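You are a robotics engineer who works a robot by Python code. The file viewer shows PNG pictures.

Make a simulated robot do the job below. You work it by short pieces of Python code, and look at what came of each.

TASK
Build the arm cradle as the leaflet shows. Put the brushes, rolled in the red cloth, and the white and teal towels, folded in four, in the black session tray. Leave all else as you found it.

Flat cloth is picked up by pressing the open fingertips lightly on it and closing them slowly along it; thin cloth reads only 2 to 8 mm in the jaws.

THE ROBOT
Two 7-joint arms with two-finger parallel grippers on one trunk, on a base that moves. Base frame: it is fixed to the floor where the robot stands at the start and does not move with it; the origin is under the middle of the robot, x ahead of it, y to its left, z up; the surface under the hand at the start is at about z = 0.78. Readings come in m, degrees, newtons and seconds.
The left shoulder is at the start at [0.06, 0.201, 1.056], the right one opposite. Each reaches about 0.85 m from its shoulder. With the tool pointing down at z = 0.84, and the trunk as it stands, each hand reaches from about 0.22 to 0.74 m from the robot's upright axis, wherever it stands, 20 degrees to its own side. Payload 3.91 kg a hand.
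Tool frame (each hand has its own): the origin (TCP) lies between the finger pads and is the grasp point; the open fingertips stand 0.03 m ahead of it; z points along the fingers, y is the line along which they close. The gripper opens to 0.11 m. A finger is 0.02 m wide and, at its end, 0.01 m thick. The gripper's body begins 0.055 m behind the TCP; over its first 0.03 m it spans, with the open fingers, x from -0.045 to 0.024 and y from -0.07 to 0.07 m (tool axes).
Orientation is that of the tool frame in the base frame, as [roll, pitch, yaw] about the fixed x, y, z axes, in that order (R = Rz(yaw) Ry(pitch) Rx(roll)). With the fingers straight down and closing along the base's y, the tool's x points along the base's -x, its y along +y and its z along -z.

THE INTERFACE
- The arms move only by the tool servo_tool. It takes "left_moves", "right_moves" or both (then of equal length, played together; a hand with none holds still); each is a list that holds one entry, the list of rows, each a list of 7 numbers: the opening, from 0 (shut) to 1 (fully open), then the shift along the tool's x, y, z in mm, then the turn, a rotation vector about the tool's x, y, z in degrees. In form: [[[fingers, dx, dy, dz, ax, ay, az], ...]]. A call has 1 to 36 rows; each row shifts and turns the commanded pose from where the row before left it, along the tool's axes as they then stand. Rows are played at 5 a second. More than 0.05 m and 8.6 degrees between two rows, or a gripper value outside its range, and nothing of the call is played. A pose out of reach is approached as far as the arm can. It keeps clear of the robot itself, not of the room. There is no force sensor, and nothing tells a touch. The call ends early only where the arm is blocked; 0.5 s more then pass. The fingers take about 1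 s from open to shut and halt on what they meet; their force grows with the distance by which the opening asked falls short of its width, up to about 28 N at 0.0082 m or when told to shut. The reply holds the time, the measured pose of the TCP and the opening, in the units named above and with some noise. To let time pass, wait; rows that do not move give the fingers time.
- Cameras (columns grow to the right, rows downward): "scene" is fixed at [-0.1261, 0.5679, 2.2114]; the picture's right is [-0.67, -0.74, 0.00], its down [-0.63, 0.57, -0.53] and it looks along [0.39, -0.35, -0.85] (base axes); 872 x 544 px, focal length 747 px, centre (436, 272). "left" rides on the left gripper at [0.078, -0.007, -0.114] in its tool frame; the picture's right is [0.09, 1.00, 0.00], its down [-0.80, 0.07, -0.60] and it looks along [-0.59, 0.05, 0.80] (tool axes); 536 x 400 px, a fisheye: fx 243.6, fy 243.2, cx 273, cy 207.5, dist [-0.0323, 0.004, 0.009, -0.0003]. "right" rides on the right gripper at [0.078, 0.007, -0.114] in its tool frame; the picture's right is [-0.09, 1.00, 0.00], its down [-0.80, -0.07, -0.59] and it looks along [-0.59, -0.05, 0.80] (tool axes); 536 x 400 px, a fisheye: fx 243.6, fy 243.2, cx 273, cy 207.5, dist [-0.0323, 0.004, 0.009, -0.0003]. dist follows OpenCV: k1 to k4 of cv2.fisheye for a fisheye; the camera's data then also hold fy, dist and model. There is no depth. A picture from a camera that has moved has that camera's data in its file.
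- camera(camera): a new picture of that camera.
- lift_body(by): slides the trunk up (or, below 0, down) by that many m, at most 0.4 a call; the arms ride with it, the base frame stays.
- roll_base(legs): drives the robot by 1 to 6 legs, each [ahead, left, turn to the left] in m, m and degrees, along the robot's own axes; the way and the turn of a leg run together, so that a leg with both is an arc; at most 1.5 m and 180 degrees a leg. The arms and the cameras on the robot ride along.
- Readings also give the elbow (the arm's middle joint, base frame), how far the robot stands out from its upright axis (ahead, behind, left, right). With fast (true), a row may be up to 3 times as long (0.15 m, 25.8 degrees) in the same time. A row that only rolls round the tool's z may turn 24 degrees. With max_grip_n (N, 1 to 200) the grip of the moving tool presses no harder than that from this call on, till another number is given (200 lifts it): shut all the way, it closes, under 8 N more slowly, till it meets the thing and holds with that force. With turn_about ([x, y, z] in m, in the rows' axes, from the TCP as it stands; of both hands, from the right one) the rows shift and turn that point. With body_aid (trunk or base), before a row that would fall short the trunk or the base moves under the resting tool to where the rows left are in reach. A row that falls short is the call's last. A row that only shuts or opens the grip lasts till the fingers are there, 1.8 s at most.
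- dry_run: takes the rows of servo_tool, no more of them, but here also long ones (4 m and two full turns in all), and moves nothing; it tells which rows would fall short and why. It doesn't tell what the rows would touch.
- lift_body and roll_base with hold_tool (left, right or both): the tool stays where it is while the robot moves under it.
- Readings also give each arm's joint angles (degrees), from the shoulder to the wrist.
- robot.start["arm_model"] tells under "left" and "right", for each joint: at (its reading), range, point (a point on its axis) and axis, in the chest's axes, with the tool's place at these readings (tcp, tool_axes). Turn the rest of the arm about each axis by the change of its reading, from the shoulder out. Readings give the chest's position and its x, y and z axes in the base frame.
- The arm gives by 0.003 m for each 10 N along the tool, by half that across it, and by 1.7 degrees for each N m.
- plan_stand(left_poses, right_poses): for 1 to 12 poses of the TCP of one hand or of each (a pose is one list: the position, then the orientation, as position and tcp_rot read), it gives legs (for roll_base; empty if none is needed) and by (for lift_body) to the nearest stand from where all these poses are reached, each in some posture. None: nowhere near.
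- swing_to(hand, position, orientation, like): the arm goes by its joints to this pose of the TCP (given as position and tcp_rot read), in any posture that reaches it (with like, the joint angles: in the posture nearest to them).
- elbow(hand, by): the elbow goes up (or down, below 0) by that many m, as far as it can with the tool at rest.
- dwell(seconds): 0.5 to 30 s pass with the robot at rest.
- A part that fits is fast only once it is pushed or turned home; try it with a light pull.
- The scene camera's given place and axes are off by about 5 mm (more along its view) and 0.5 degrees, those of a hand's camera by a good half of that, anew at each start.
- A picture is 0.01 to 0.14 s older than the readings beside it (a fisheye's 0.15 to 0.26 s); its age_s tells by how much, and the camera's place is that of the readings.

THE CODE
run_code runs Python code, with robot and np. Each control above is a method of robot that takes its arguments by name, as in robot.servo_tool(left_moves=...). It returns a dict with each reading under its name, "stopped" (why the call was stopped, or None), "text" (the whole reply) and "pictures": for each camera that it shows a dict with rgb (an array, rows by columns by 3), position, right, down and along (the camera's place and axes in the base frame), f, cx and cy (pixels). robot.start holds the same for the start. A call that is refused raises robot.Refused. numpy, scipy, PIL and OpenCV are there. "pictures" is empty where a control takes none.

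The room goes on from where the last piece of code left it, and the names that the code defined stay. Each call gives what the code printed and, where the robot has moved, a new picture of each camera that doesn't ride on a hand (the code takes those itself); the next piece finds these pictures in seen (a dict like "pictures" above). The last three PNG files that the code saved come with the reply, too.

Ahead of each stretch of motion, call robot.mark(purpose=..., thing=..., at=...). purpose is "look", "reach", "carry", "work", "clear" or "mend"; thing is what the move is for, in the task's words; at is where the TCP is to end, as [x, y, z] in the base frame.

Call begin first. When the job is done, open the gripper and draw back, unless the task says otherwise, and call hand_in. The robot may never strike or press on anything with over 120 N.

Request:
begin()

```text
The code runs in /workdir/runs/start0.
time_s: 0.0
left_position: [0.4828, 0.3218, 0.9705]
left_tcp_rot: [180.0, -0.1, 180.0]
left_gripper_width: 0.1102
left_joint angles: [6.4, 26.8, -4.4, 91.6, -20.7, 59.7, -0.1]
left_elbow: [0.2113, 0.3196, 1.3312]
right_position: [0.5007, -0.1151, 1.0267]
right_tcp_rot: [180.0, 0.0, 180.0]
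right_gripper_width: 0.1098
right_joint angles: [-17.1, 33.2, 1.1, 84.8, -21.1, 69.7, 26.8]
right_elbow: [0.2376, -0.2476, 1.3388]
trunk travel left (down, up): [-0.5, 0.09]
robot x, y, heading: [0.003, -0.0021, -0.3]
stands out: [0.551, 0.287, 0.392, 0.316]
chest position: [0.0023, 0.0006, 1.0558]
chest axes: [[1.0, 0.0, -0.0021], [0.0, 1.0, -0.0005], [0.0021, 0.0005, 1.0]]
at 0 s; pictures: scene
```

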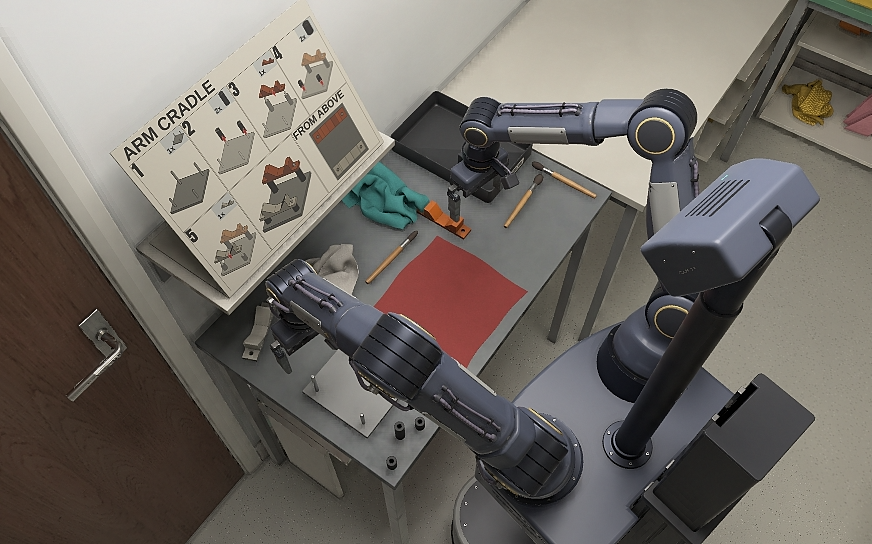

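```python
from PIL import Image
import cv2, os
print(robot.start.keys())
print(robot.start['arm_model'])
P={}
for c in ['scene','left','right']:
    r=robot.camera(camera=c)
    P[c]=r['pictures'][c]
    print({k:v for k,v in P[c].items() if k!='rgb'})
im=Image.fromarray(P['scene']['rgb'])
im.crop((100,0,420,320)).resize((1280,1280),Image.LANCZOS).save('a.png')
Image.fromarray(P['left']['rgb']).resize((1072,800),Image.LANCZOS).save('l.png')
Image.fromarray(P['right']['rgb']).resize((1072,800),Image.LANCZOS).save('r.png')
print(os.getcwd())
```

```text
dict_keys(['stopped', 'text', 'time_s', 'left_position', 'left_tcp_rot', 'left_gripper_width', 'left_joint angles', 'left_elbow', 'right_position', 'right_tcp_rot', 'right_gripper_width', 'right_joint angles', 'right_elbow', 'trunk travel left (down, up)', 'robot x, y, heading', 'stands out', 'chest position', 'chest axes', 'pictures', 'arm_model'])
{'left': {'at': [6.4, 26.75, -4.38, 91.56, -20.67, 59.68, -0.06], 'range': [[-129.0, 129.0], [-84.0, 118.0], [-147.0, 147.0], [2.0, 152.0], [-164.0, 164.0], [-115.0, 115.0], [-172.0, 172.0]], 'point': [[0.0581, 0.1458, -0.1508], [0.0578, 0.2009, 0.0004], [0.103, 0.2367, 0.0839], [0.2084, 0.3202, 0.2785], [0.2947, 0.3203, 0.2284], [0.4782, 0.3206, 0.1219], [0.4785, 0.3206, 0.0519]], 'axis': [[-0.002, 0.3425, 0.9395], [-0.1108, 0.9337, -0.3406], [-0.4456, -0.353, -0.8227], [-0.1782, 0.9356, -0.3048], [-0.8649, -0.0012, 0.502], [-0.0011, 1.0, 0.0005], [-0.0033, -0.0005, 1.0]], 'slides': [False, False, False, False, False, False, False], 'tcp': [0.4789, 0.3207, -0.0831], 'tool_axes': [[-1.0, 0.0, -0.0033], [0.0, 1.0, 0.0005], [0.0033, 0.0005, -1.0]]}, 'right': {'at': [-17.07, 33.21, 1.14, 84.81, -21.06, 69.67, 26.8], 'range': [[-129.0, 129.0], [-84.0, 118.0], [-147.0, 147.0], [2.0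, 152.0], [-164.0, 164.0], [-115.0, 115.0], [-172.0, 172.0]], 'point': [[0.0581, -0.1466, -0.1509], [0.0578, -0.2019, 0.0003], [0.1107, -0.2157, 0.0856], [0.2341, -0.248, 0.2849], [0.3179, -0.2058, 0.2506], [0.4958, -0.1162, 0.1776], [0.4961, -0.1162, 0.1076]], 'axis': [[0.002, 0.3433, -0.9392], [-0.2943, 0.8978, 0.3276], [0.5217, -0.1363, 0.8422], [-0.3101, 0.8893, 0.336], [0.8387, 0.4224, -0.3438], [-0.4503, 0.8929, -0.0016], [0.0041, 0.0003, -1.0]], 'slides': [False, False, False, False, False, False, False], 'tcp': [0.4967, -0.1161, -0.0274], 'tool_axes': [[-1.0, 0.0007, -0.0041], [0.0007, 1.0, 0.0003], [0.0041, 0.0003, -1.0]]}}
{'position': array([-0.1261,  0.5679,  2.2114]), 'right': array([-0.6683, -0.7439,  0.    ]), 'down': array([-0.6316,  0.5675, -0.5283]), 'along': array([ 0.393 , -0.353 , -0.8491]), 'f': 747.3, 'cx': 436.0, 'cy': 272.0, 'age_s': 0.098}
{'position': array([0.4054, 0.3156, 1.0845]), 'right': array([-8.660e-02,  9.962e-01, -8.000e-04]), 'down': array([0.8022, 0.0702, 0.5929]), 'along': array([ 0.5908,  0.0507, -0.8053]), 'f': 243.6, 'cx': 273.0, 'cy': 207.5, 'fy': 243.2, 'dist': array([-0.0323,  0.004 ,  0.009 , -0.0003]), 'model': 'fisheye', 'age_s': 0.224}
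{'position': array([ 0.4226, -0.1072,  1.1401]), 'right': array([0.0883, 0.9961, 0.0014]), 'down': array([ 0.8007, -0.0718,  0.5948]), 'along': array([ 0.5926, -0.0515, -0.8039]), 'f': 243.6, 'cx': 273.0, 'cy': 207.5, 'fy': 243.2, 'dist': array([-0.0323,  0.004 ,  0.009 , -0.0003]), 'model': 'fisheye', 'age_s': 0.233}
/workdir/runs/start0
at 0 s; pictures: a.png, l.png, r.png
```

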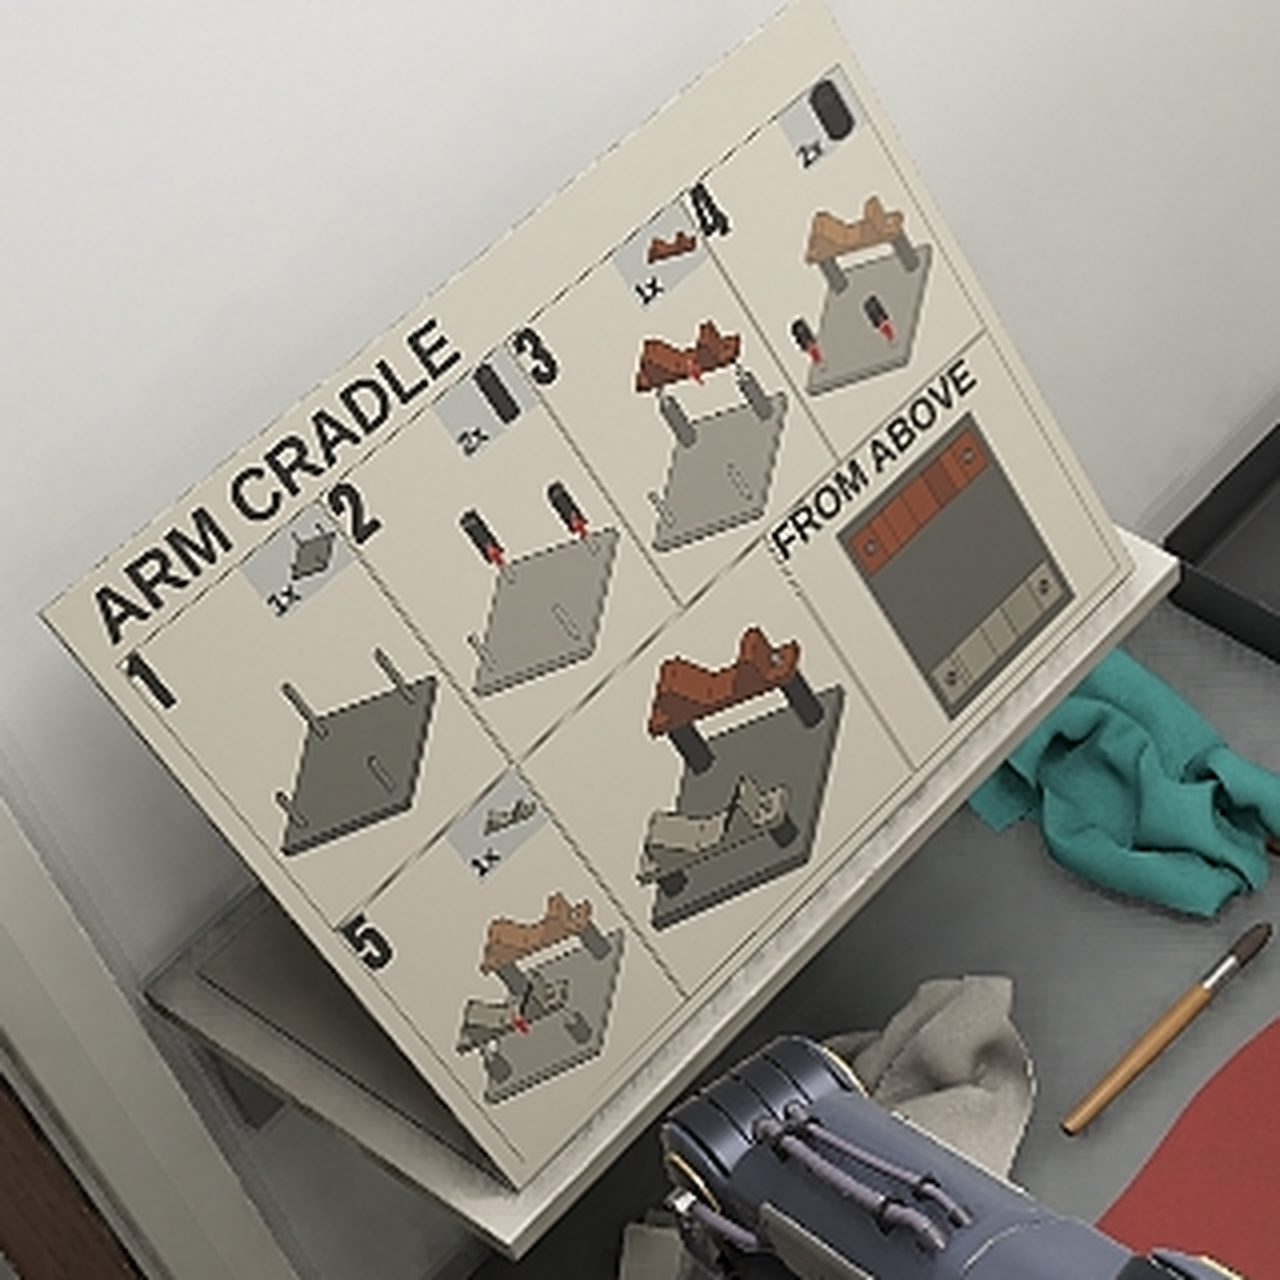

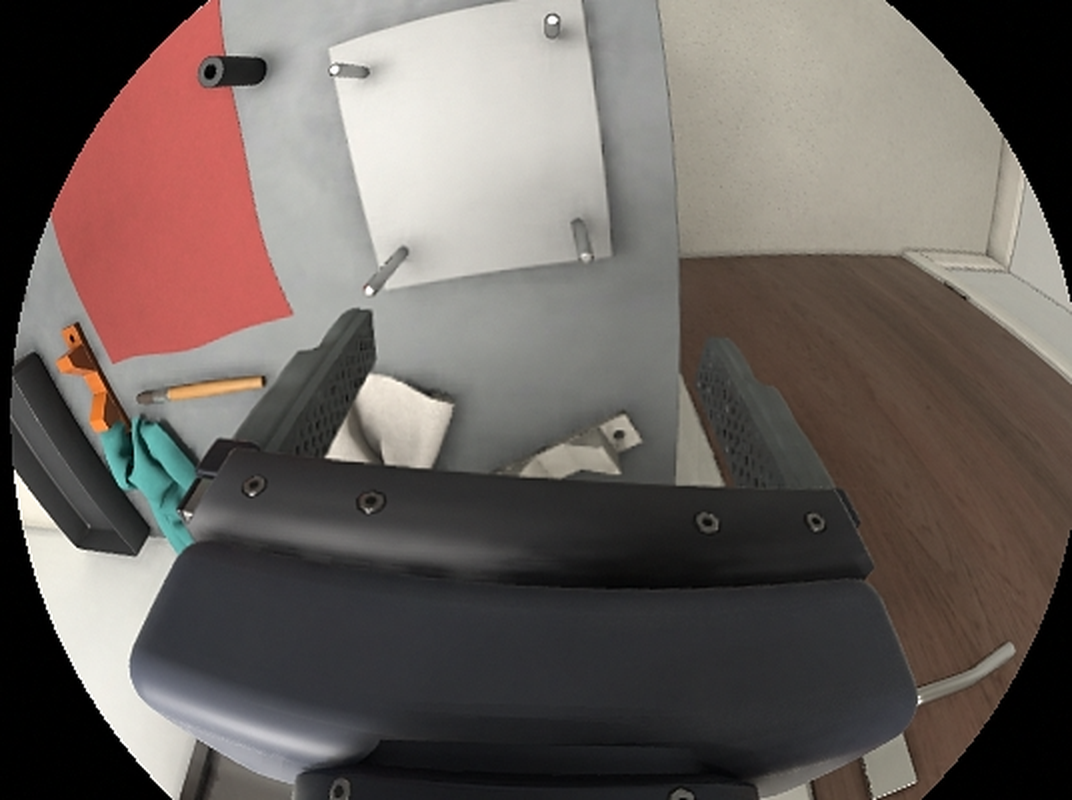

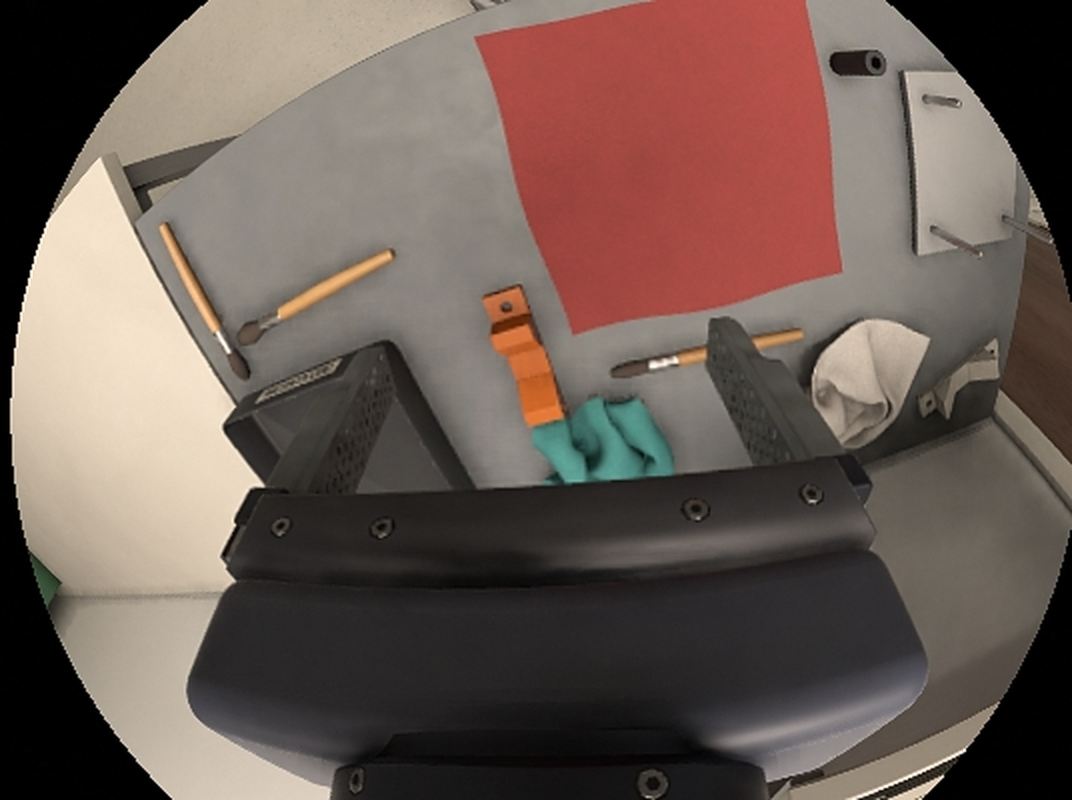

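```python
from scipy.spatial.transform import Rotation as Rot
from PIL import ImageDraw
np.set_printoptions(precision=4,suppress=True)
def Rc(p): return np.array([p['right'],p['down'],p['along']],float)
def proj(p,X):
    X=np.asarray(X,float); sh=X.shape[:-1]
    c=(X.reshape(-1,3)-p['position'])@Rc(p).T
    if p.get('model')=='fisheye':
        r=np.hypot(c[:,0],c[:,1]); th=np.arctan2(r,c[:,2]); k=p['dist']
        td=th*(1+k[0]*th**2+k[1]*th**4+k[2]*th**6+k[3]*th**8)
        s=td/np.maximum(r,1e-9)
        uv=np.stack([p['f']*c[:,0]*s+p['cx'],p['fy']*c[:,1]*s+p['cy']],-1)
        uv[th>1.45]=-1000
    else:
        uv=np.stack([p['f']*c[:,0]/c[:,2]+p['cx'],p['f']*c[:,1]/c[:,2]+p['cy']],-1)
    return uv.reshape(sh+(2,))
def ray(p,u,v):
    if p.get('model')=='fisheye':
        x=(u-p['cx'])/p['f']; y=(v-p['cy'])/p['fy']; td=np.hypot(x,y); th=td; k=p['dist']
        for i in range(20):
            f=th*(1+k[0]*th**2+k[1]*th**4+k[2]*th**6+k[3]*th**8)-td
            d=1+3*k[0]*th**2+5*k[1]*th**4+7*k[2]*th**6+9*k[3]*th**8
            th-=f/d
        c=np.array([x/max(td,1e-9)*np.sin(th),y/max(td,1e-9)*np.sin(th),np.cos(th)])
    else:
        c=np.array([(u-p['cx'])/p['f'],(v-p['cy'])/p['f'],1.])
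    d=Rc(p).T@c
    return d/np.linalg.norm(d)
def onz(p,u,v,z):
    d=ray(p,u,v); return p['position']+d*(z-p['position'][2])/d[2]
def tri(obs):
    A=np.zeros((3,3));b=np.zeros(3)
    for p,u,v in obs:
        d=ray(p,u,v);M=np.eye(3)-np.outer(d,d);A+=M;b+=M@p['position']
    X=np.linalg.solve(A,b)
    return X,[np.round(proj(p,X)-[u,v],1) for p,u,v in obs]
def top(p,x0,x1,y0,y1,z,s=1000,grid=0.05,name=None):
    # image: up = +x, left = +y
    W=int((y1-y0)*s);H=int((x1-x0)*s)
    yy,xx=np.meshgrid(y1-(np.arange(W)+.5)/s,x1-(np.arange(H)+.5)/s)
    uv=proj(p,np.stack([xx,yy,np.full_like(xx,z)],-1)).astype(np.float32)
    o=cv2.remap(np.ascontiguousarray(p['rgb']),uv[...,0],uv[...,1],cv2.INTER_CUBIC)
    im=Image.fromarray(o)
    if grid:
        d=ImageDraw.Draw(im,'RGBA')
        for x in np.arange(np.ceil(x0/grid)*grid,x1,grid):
            d.line([(0,(x1-x)*s),(W,(x1-x)*s)],fill=(0,255,255,70)); d.text((2,(x1-x)*s),'%.2f'%x,fill=(255,255,0,255))
        for y in np.arange(np.ceil(y0/grid)*grid,y1,grid):
            d.line([((y1-y)*s,0),((y1-y)*s,H)],fill=(0,255,255,70)); d.text(((y1-y)*s+2,2),'%.2f'%y,fill=(255,255,0,255))
    if name: im.save(name)
    return im
def crop(p,u0,v0,u1,v1,k,name=None,pts=None,step=10):
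    im=Image.fromarray(p['rgb']).crop((u0,v0,u1,v1)).resize(((u1-u0)*k,(v1-v0)*k),Image.BICUBIC)
    d=ImageDraw.Draw(im,'RGBA')
    if step:
        for u in range((u0//step+1)*step,u1,step):
            d.line([((u-u0+.5)*k,0),((u-u0+.5)*k,6)],fill=(255,255,0,255)); d.text(((u-u0+.5)*k-8,7),str(u),fill=(255,255,0,255))
        for v in range((v0//step+1)*step,v1,step):
            d.line([(0,(v-v0+.5)*k),(6,(v-v0+.5)*k)],fill=(255,255,0,255)); d.text((8,(v-v0+.5)*k-5),str(v),fill=(255,255,0,255))
    if pts is not None:
        for u,v in proj(p,np.array(pts)):
            x=(u-u0+.5)*k;y=(v-v0+.5)*k
            d.line([(x-4,y),(x+4,y)],fill=(0,255,0,255));d.line([(x,y-4),(x,y+4)],fill=(0,255,0,255))
    if name: im.save(name)
    return im
P0=P
top(P['scene'],0.1,1.0,-0.7,0.6,0.78,1000,name='a.png')
top(P['left'],0.1,1.0,-0.7,0.6,0.78,1000,name='l.png')
top(P['right'],0.1,1.0,-0.7,0.6,0.78,1000,name='r.png')
```

```text
at 0 s; pictures: a.png, l.png, r.png
```

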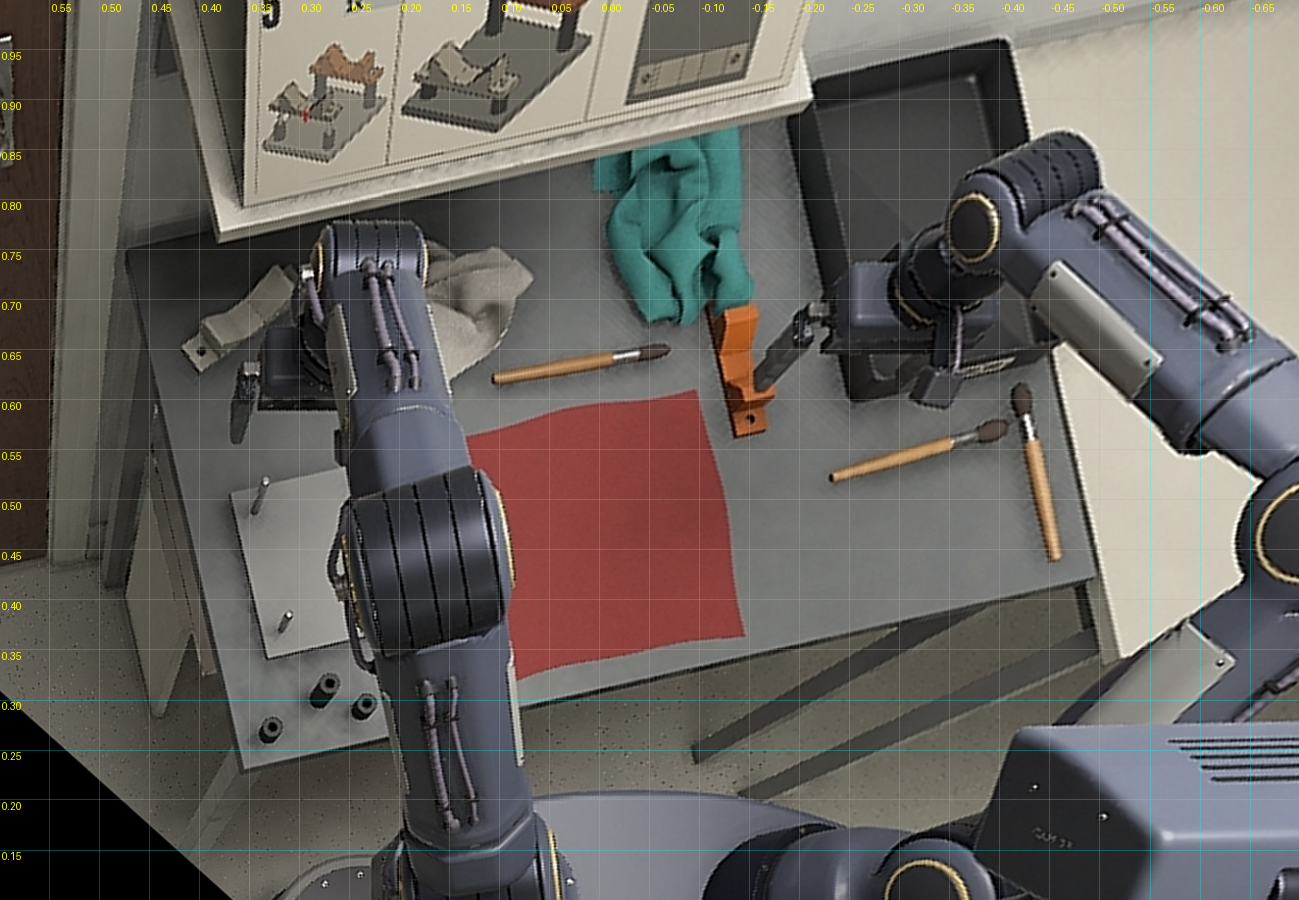

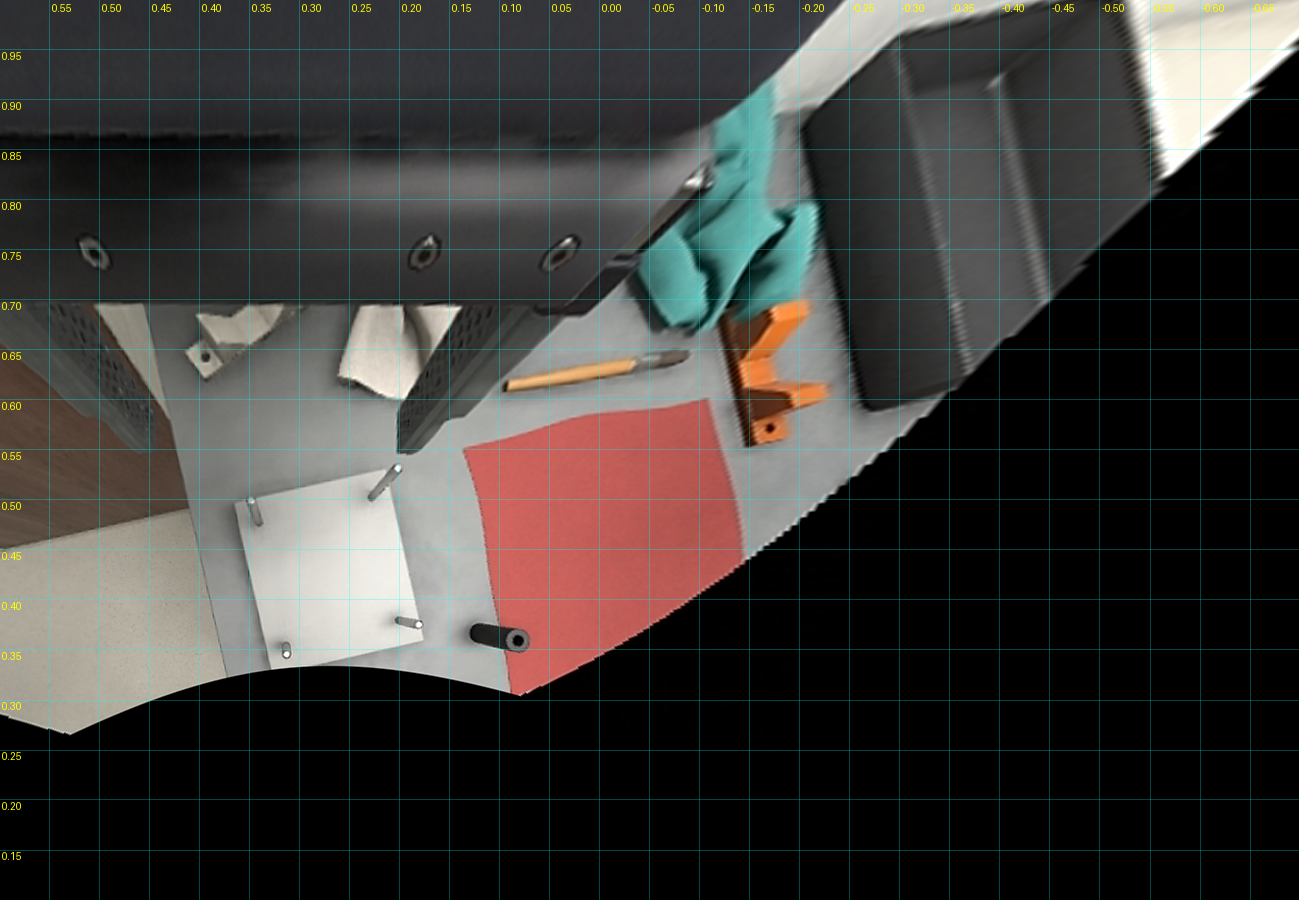

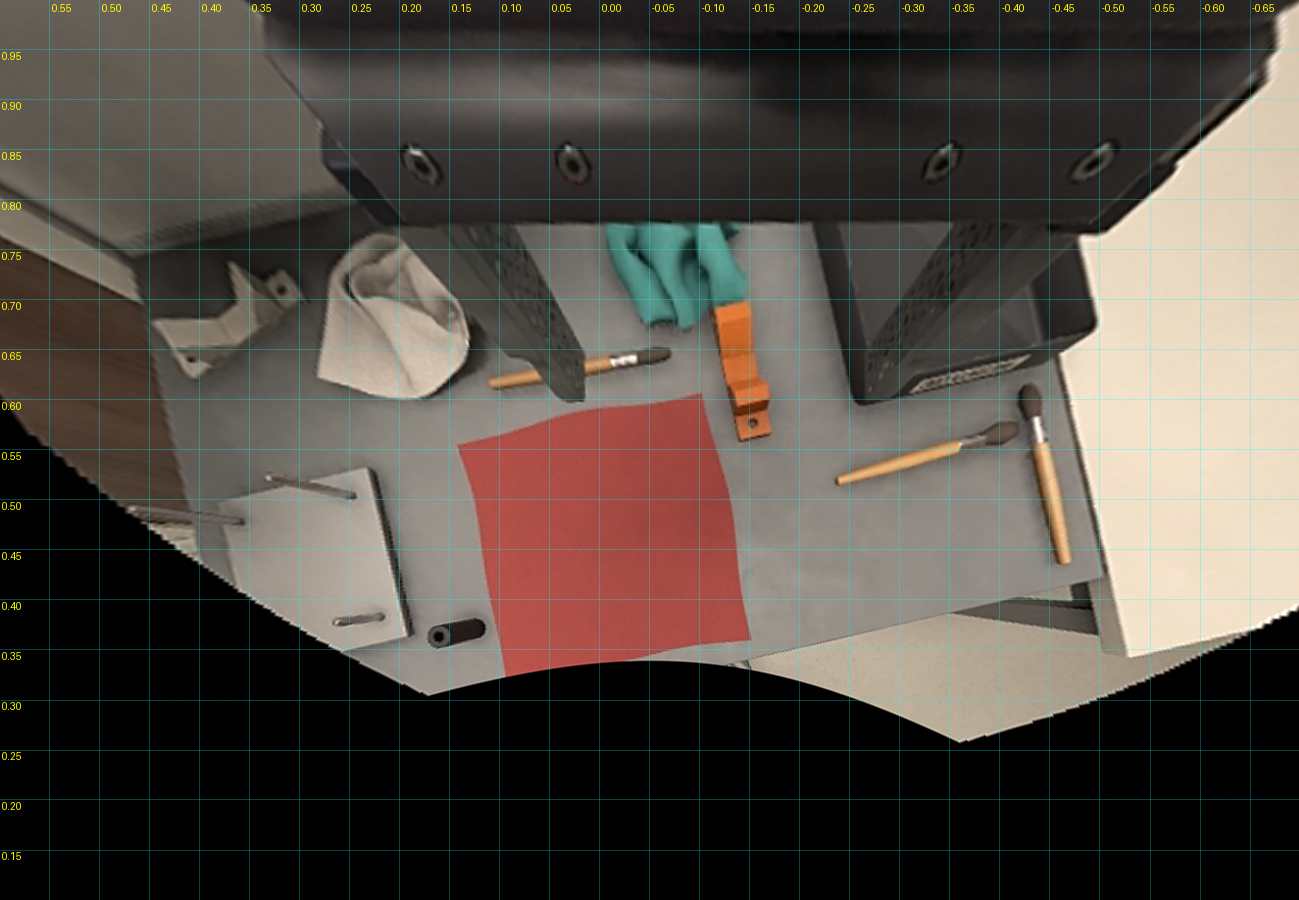

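```python
def avg(c,n=6):
    ps=[robot.camera(camera=c)['pictures'][c] for i in range(n)]
    p=dict(ps[-1]); p['rgb']=np.mean([q['rgb'] for q in ps],0).round().astype(np.uint8)
    for k in ['position','right','down','along']:
        p[k]=np.mean([q[k] for q in ps],0)
    return p
S0=avg('scene',8); L0=avg('left',8); R0=avg('right',8)
src=np.float32([[110,153.5],[304,-3],[384,142],[230,297]])
dst=np.float32([[0,0],[1500,0],[1500,1060],[0,1060]])
H=cv2.getPerspectiveTransform(src,dst)
Image.fromarray(cv2.warpPerspective(S0['rgb'],H,(1500,1060),flags=cv2.INTER_LANCZOS4)).save('a.png')
crop(S0,230,290,450,490,6,'b.png')
crop(S0,320,80,620,280,5,'c.png')
```

```text
at 0 s; pictures: a.png, b.png, c.png
```

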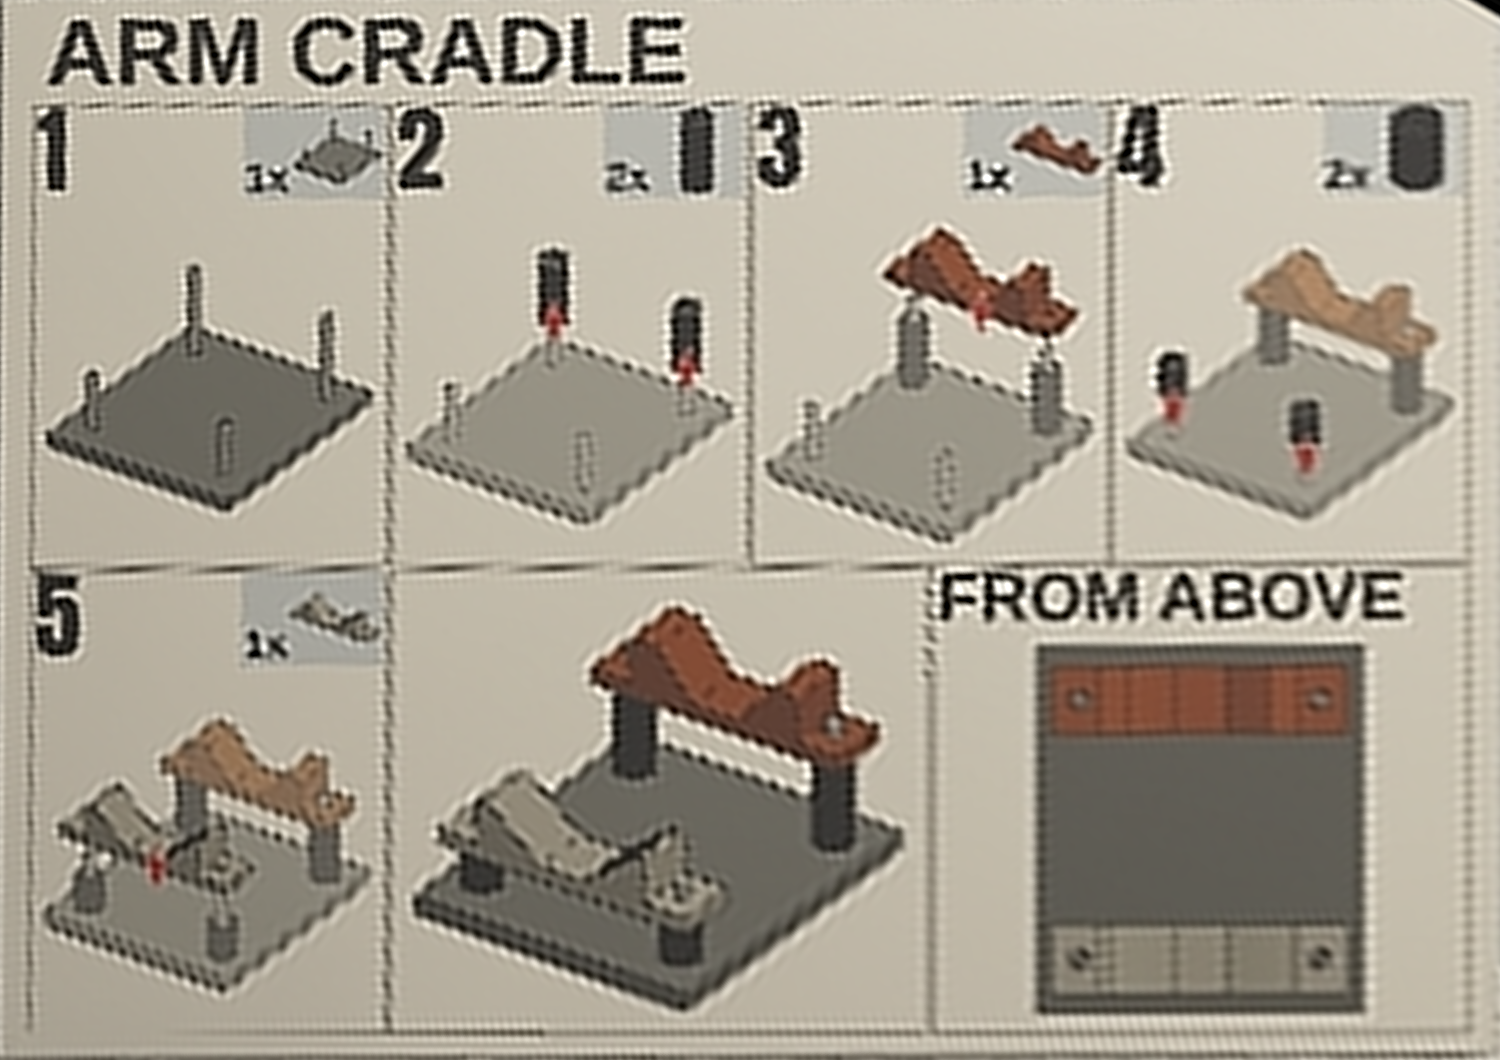

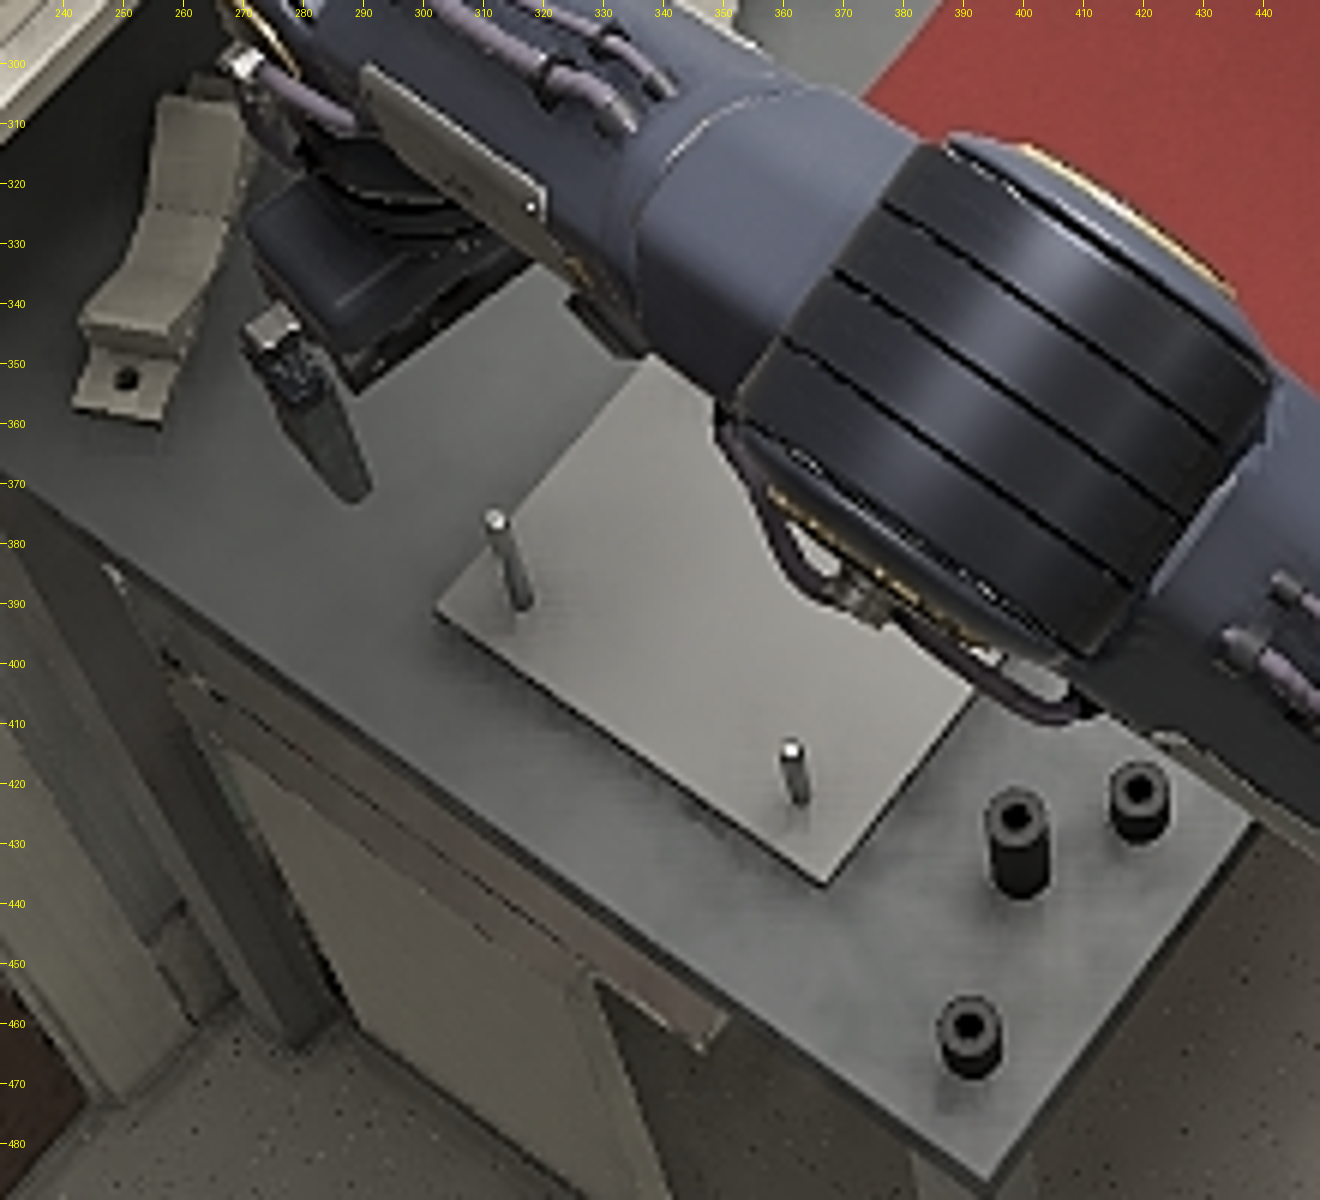

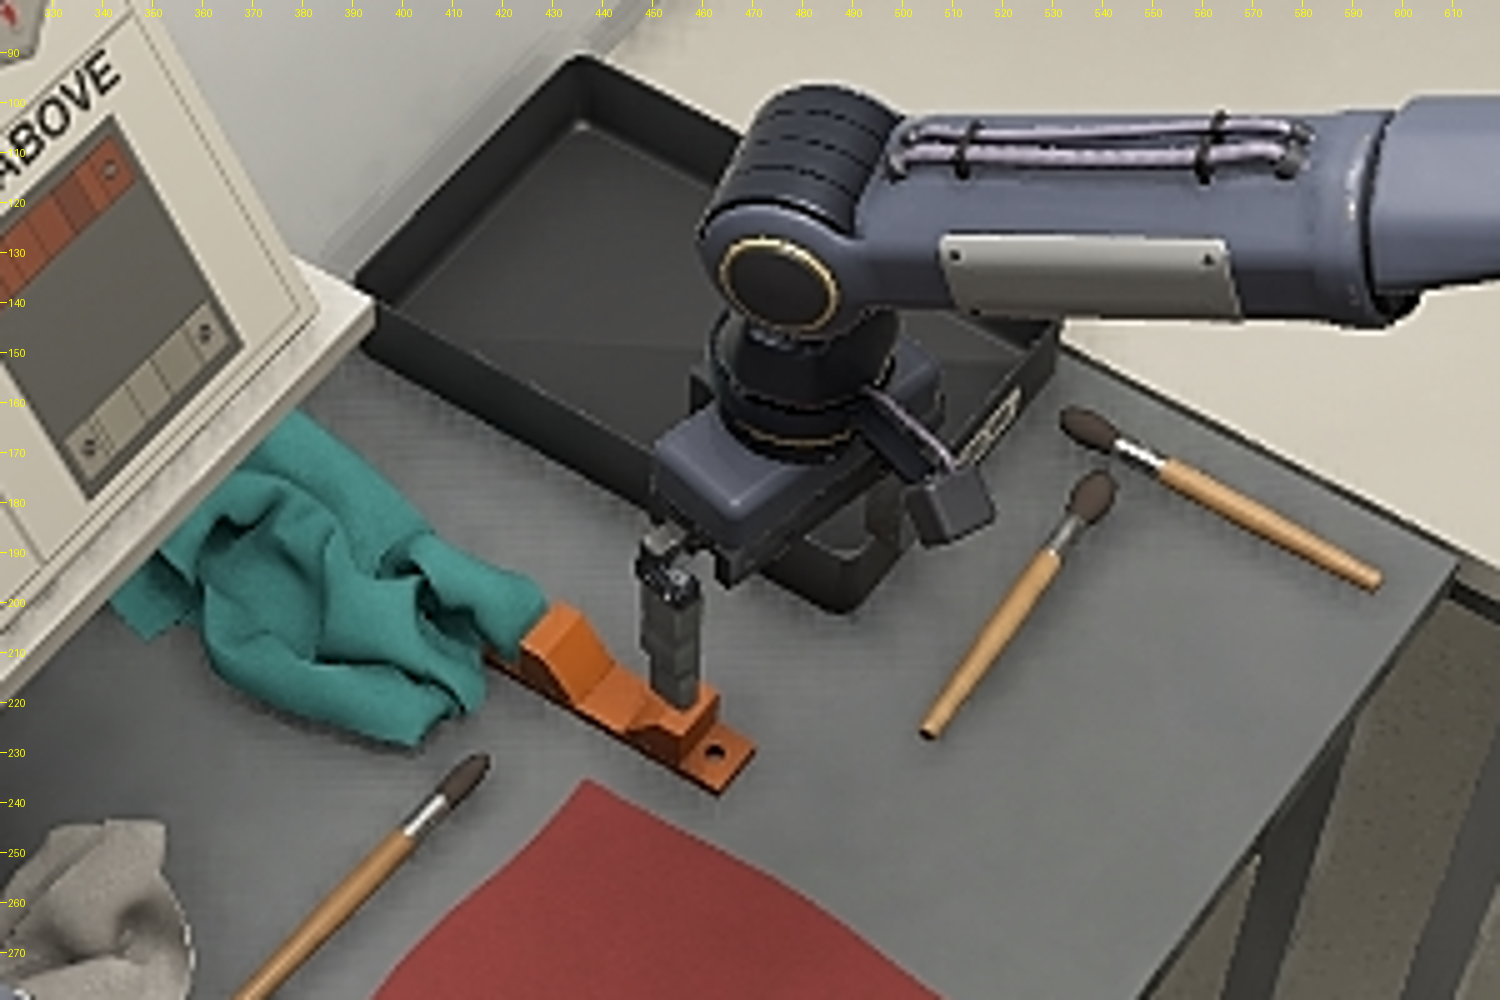

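```python
crop(L0,90,0,330,160,6,'a.png')
crop(R0,400,10,536,150,9,'b.png')
crop(R0,380,130,536,300,7,'c.png')
```

```text
at 0 s; pictures: a.png, b.png, c.png
```

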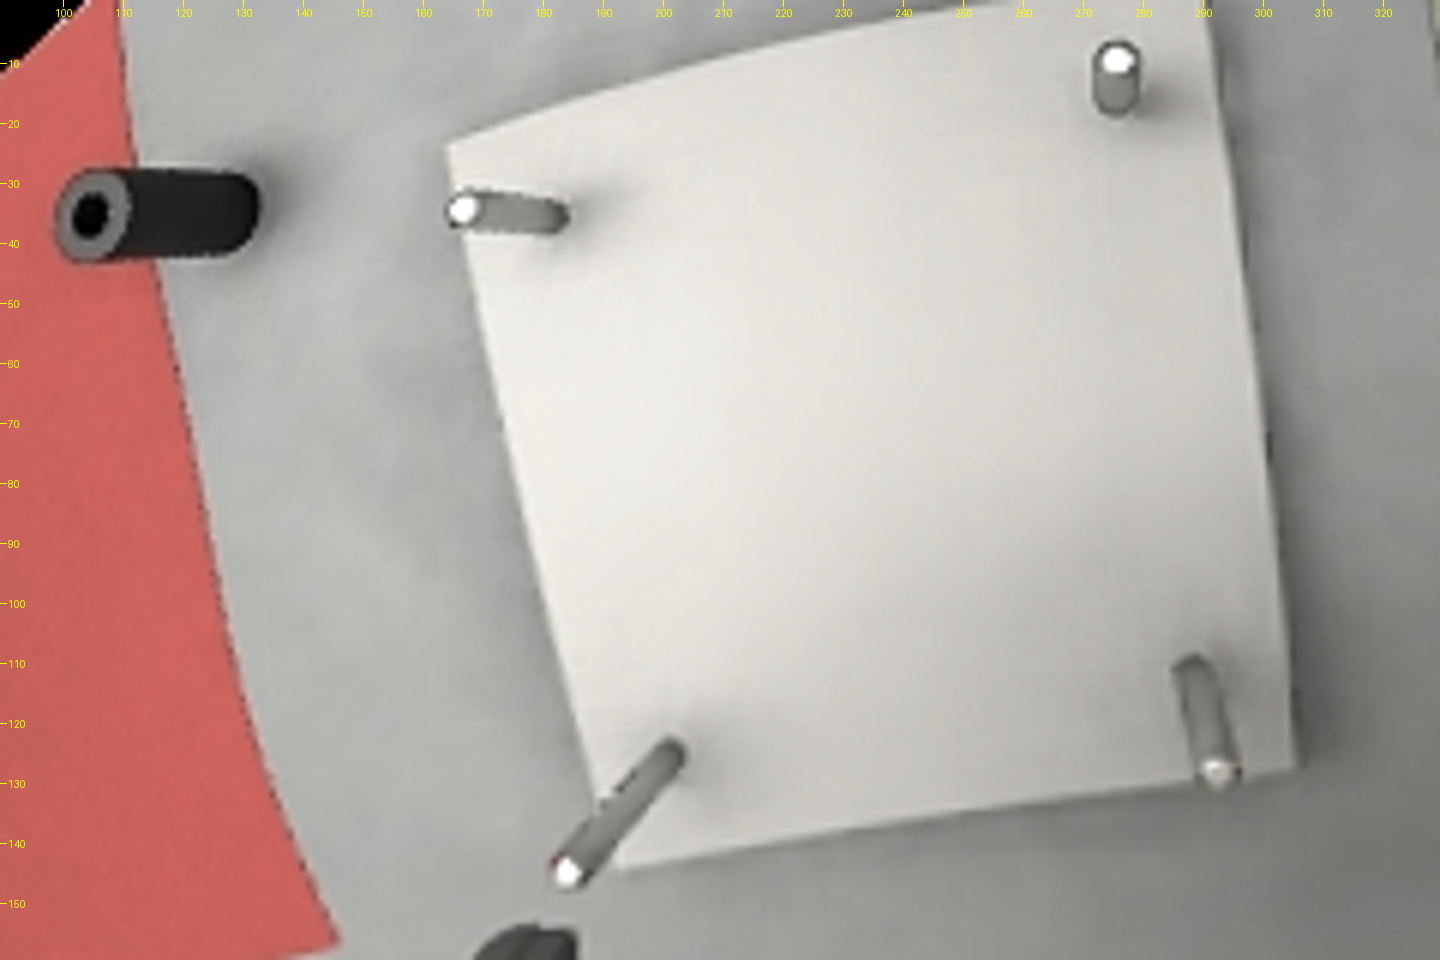

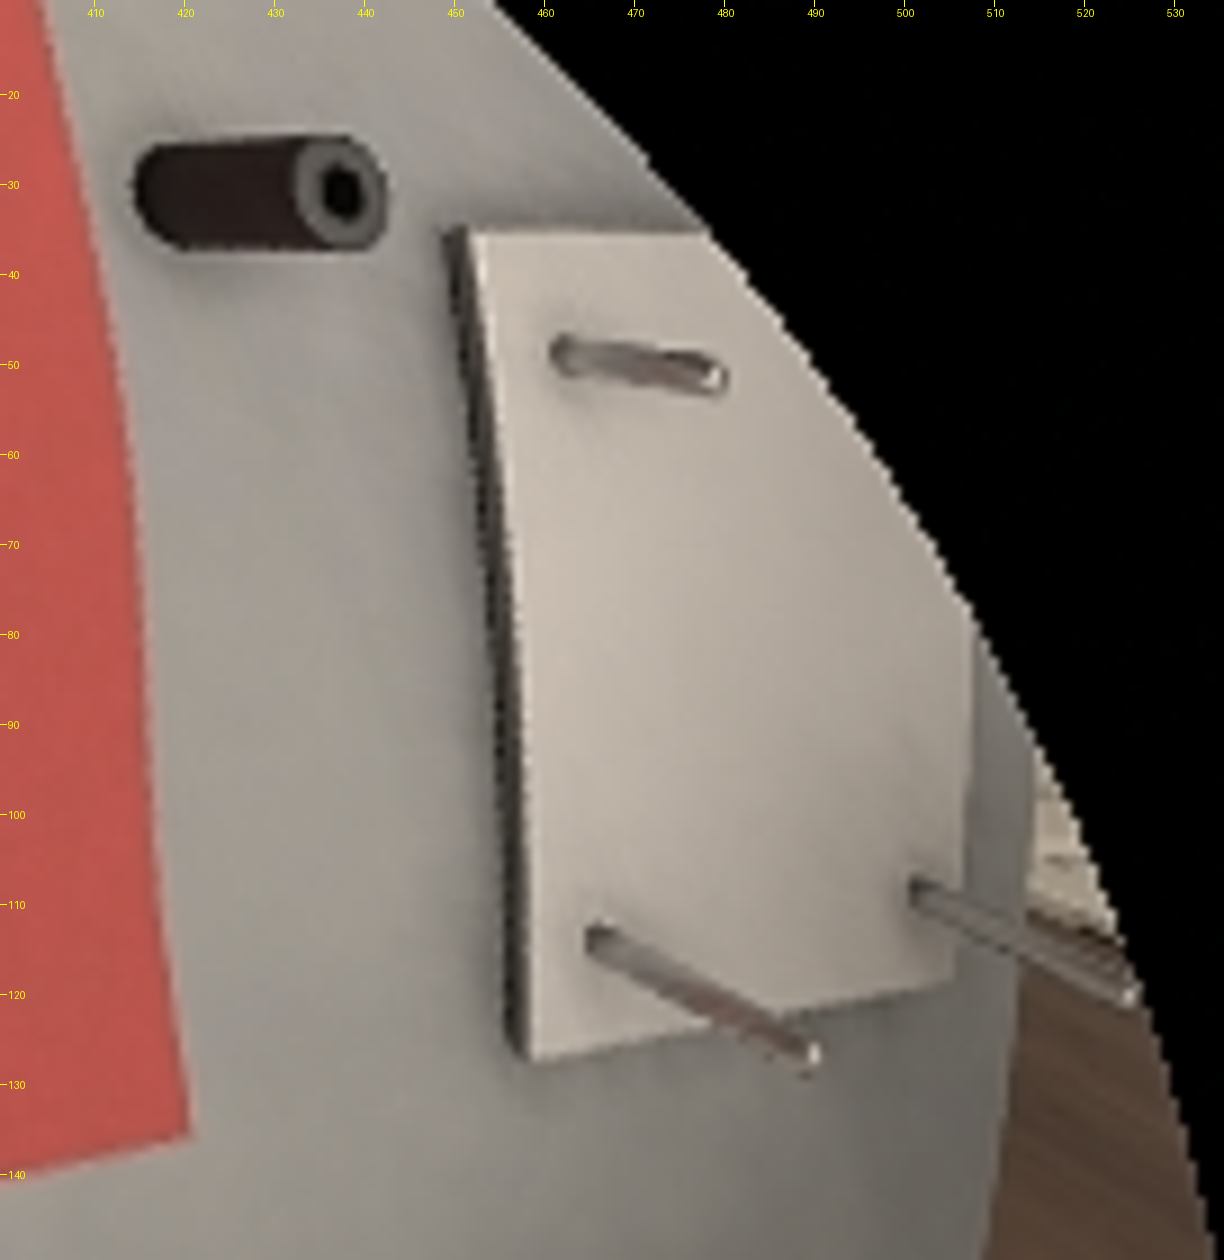

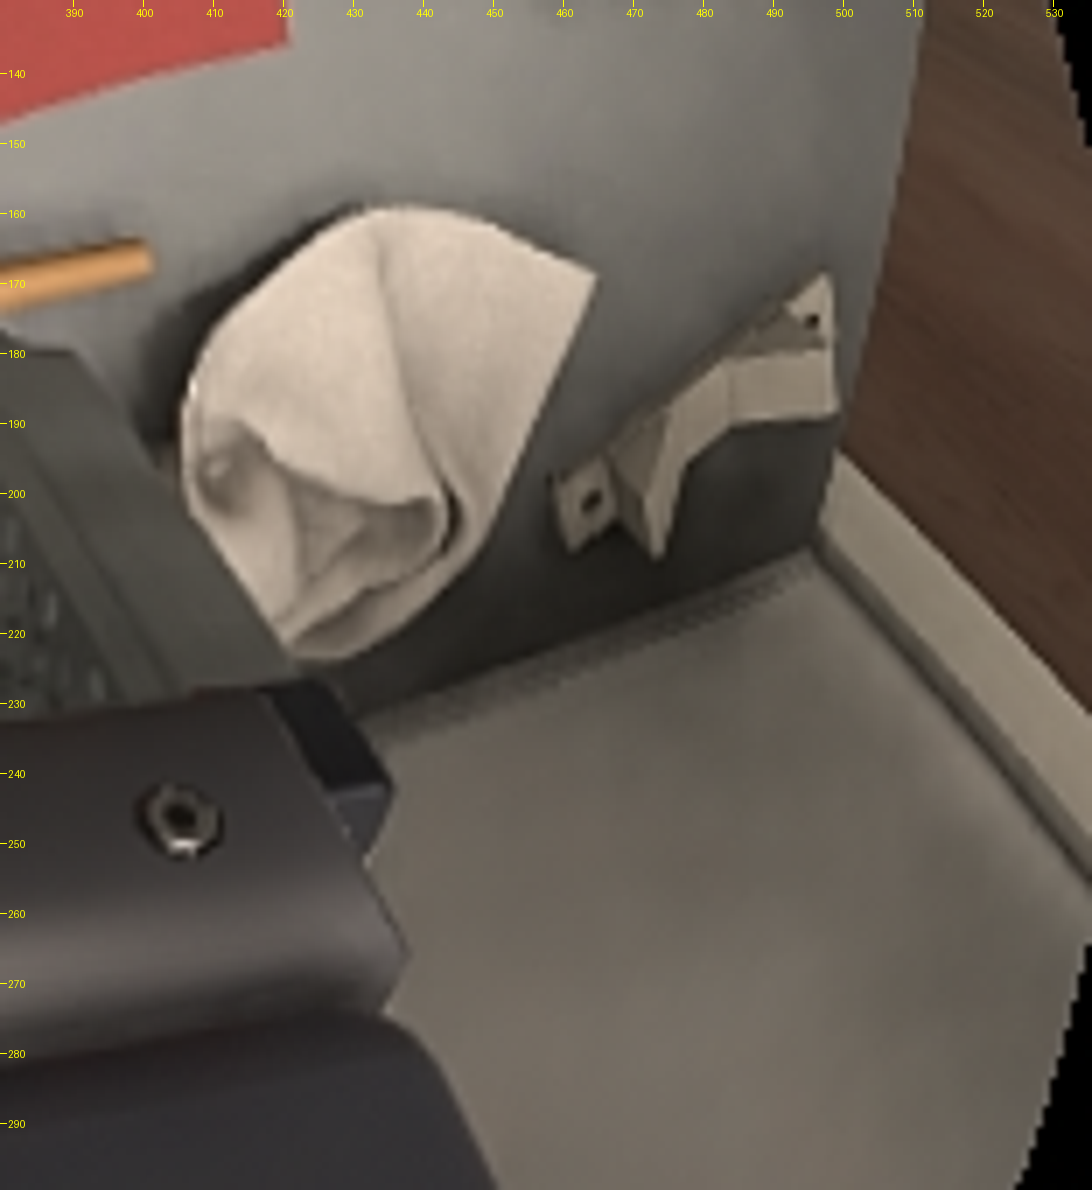

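```python
def cp(u0,v0,k,x,y): return (u0+x/k-.5, v0+y/k-.5)
l=lambda x,y:(L0,)+cp(90,0,6,x,y)
r_=lambda x,y:(R0,)+cp(400,10,9,x,y)
s_=lambda x,y:(S0,)+cp(230,290,6,x,y)
r2=lambda x,y:(R0,)+cp(380,130,7,x,y)
obs0={
'spA top':[l(91,216),r_(341,193)],
'pinNR top':[l(463,209),r_(714,374)],
'pinNR base':[l(553,216),r_(566,355)],
'pinFR top':[l(567,873),r_(812,1055)],
'pinFR base':[l(669,753),r_(598,939)],
'pinFL top':[l(1217,772),r_(1129,994),s_(496,520)],
'pinFL base':[l(1191,671),r_(918,889),s_(520,601)],
'pinNL top':[l(1117,59),s_(791,749)],
'plNR':[l(445,146),r_(468,231)],
'plFR':[l(610,872),r_(531,1061)],
'plFL':[l(1296,767),r_(954,984),s_(434,606)],
'red':[l(341,944),r_(193,1137)],
'white saddle hole':[r2(812,320),s_(126,378)],
}
for k,o in obs0.items(): print(k,*tri(o))
for n,(x,y,z) in dict(spB=(1016,817,.835),spC=(1139,789,.81),spD=(969,1025,.81),corner=(988,1180,.78)).items(): print(n,onz(*s_(x,y),z))
```

```text
spA top [0.3695 0.1222 0.8322] [array([0.2, 1.8]), array([ 0.1, -1.5])]
pinNR top [0.3824 0.2057 0.8358] [array([0.1, 1.5]), array([ 0.1, -1. ])]
pinNR base [0.3824 0.2069 0.7939] [array([0. , 1.6]), array([ 0.1, -1.1])]
pinFR top [0.4991 0.232  0.8607] [array([0. , 0.7]), array([-0. , -0.5])]
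pinFR base [0.4987 0.2324 0.7947] [array([0. , 1.1]), array([-0.1, -0.7])]
pinFL top [0.4782 0.3438 0.8578] [array([3.3, 3.1]), array([-0.1,  1.2]), array([3., 1.])]
pinFL base [0.4777 0.3439 0.7922] [array([3.3, 3.1]), array([0. , 1.1]), array([3.5, 0.9])]
pinNL top [0.3601 0.3183 0.8475] [array([4.9, 1.8]), array([ 2.3, -1. ])]
plNR [0.3638 0.182  0.7925] [array([0.1, 1.4]), array([ 0.1, -1.1])]
plFR [0.5263 0.218  0.7956] [array([0., 1.]), array([-0.1, -0.7])]
plFL [0.4971 0.3676 0.7908] [array([2.5, 3.4]), array([-0.2,  0.5]), array([2.8, 0.9])]
red [0.5513 0.1395 0.7841] [array([0.1, 1.2]), array([-0.1, -1. ])]
white saddle hole [0.6402 0.3998 0.7878] [array([-0. ,  1.9]), array([1.2, 1.8])]
spB [0.2998 0.2815 0.835 ]
spC [0.2879 0.2401 0.81  ]
spD [0.2649 0.3322 0.81  ]
corner [0.2307 0.3551 0.78  ]
at 0 s; pictures: none, as the robot has not moved
```

```python
crop(S0,120,220,290,380,7,'a.png')
crop(L0,0,150,130,300,8,'b.png')
crop(R0,50,90,350,260,5,'c.png')
A=onz(S0,195,345,.782);B=onz(S0,394.2,486.2,.782);C=onz(S0,610.5,192,.782)
print(A,B,C, np.degrees(np.arctan2(*(A-B)[[1,0]])),np.degrees(np.arctan2(*(C-B)[[1,0]])),np.linalg.norm(A-B),np.linalg.norm(C-B))
```

```text
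[0.7417 0.4764 0.782 ] [0.2301 0.3554 0.782 ] [ 0.4232 -0.4916  0.782 ] 13.304405341243845 -77.15970129217665 0.5256817391380462 0.8687621438695029
at 0 s; pictures: a.png, b.png, c.png
```

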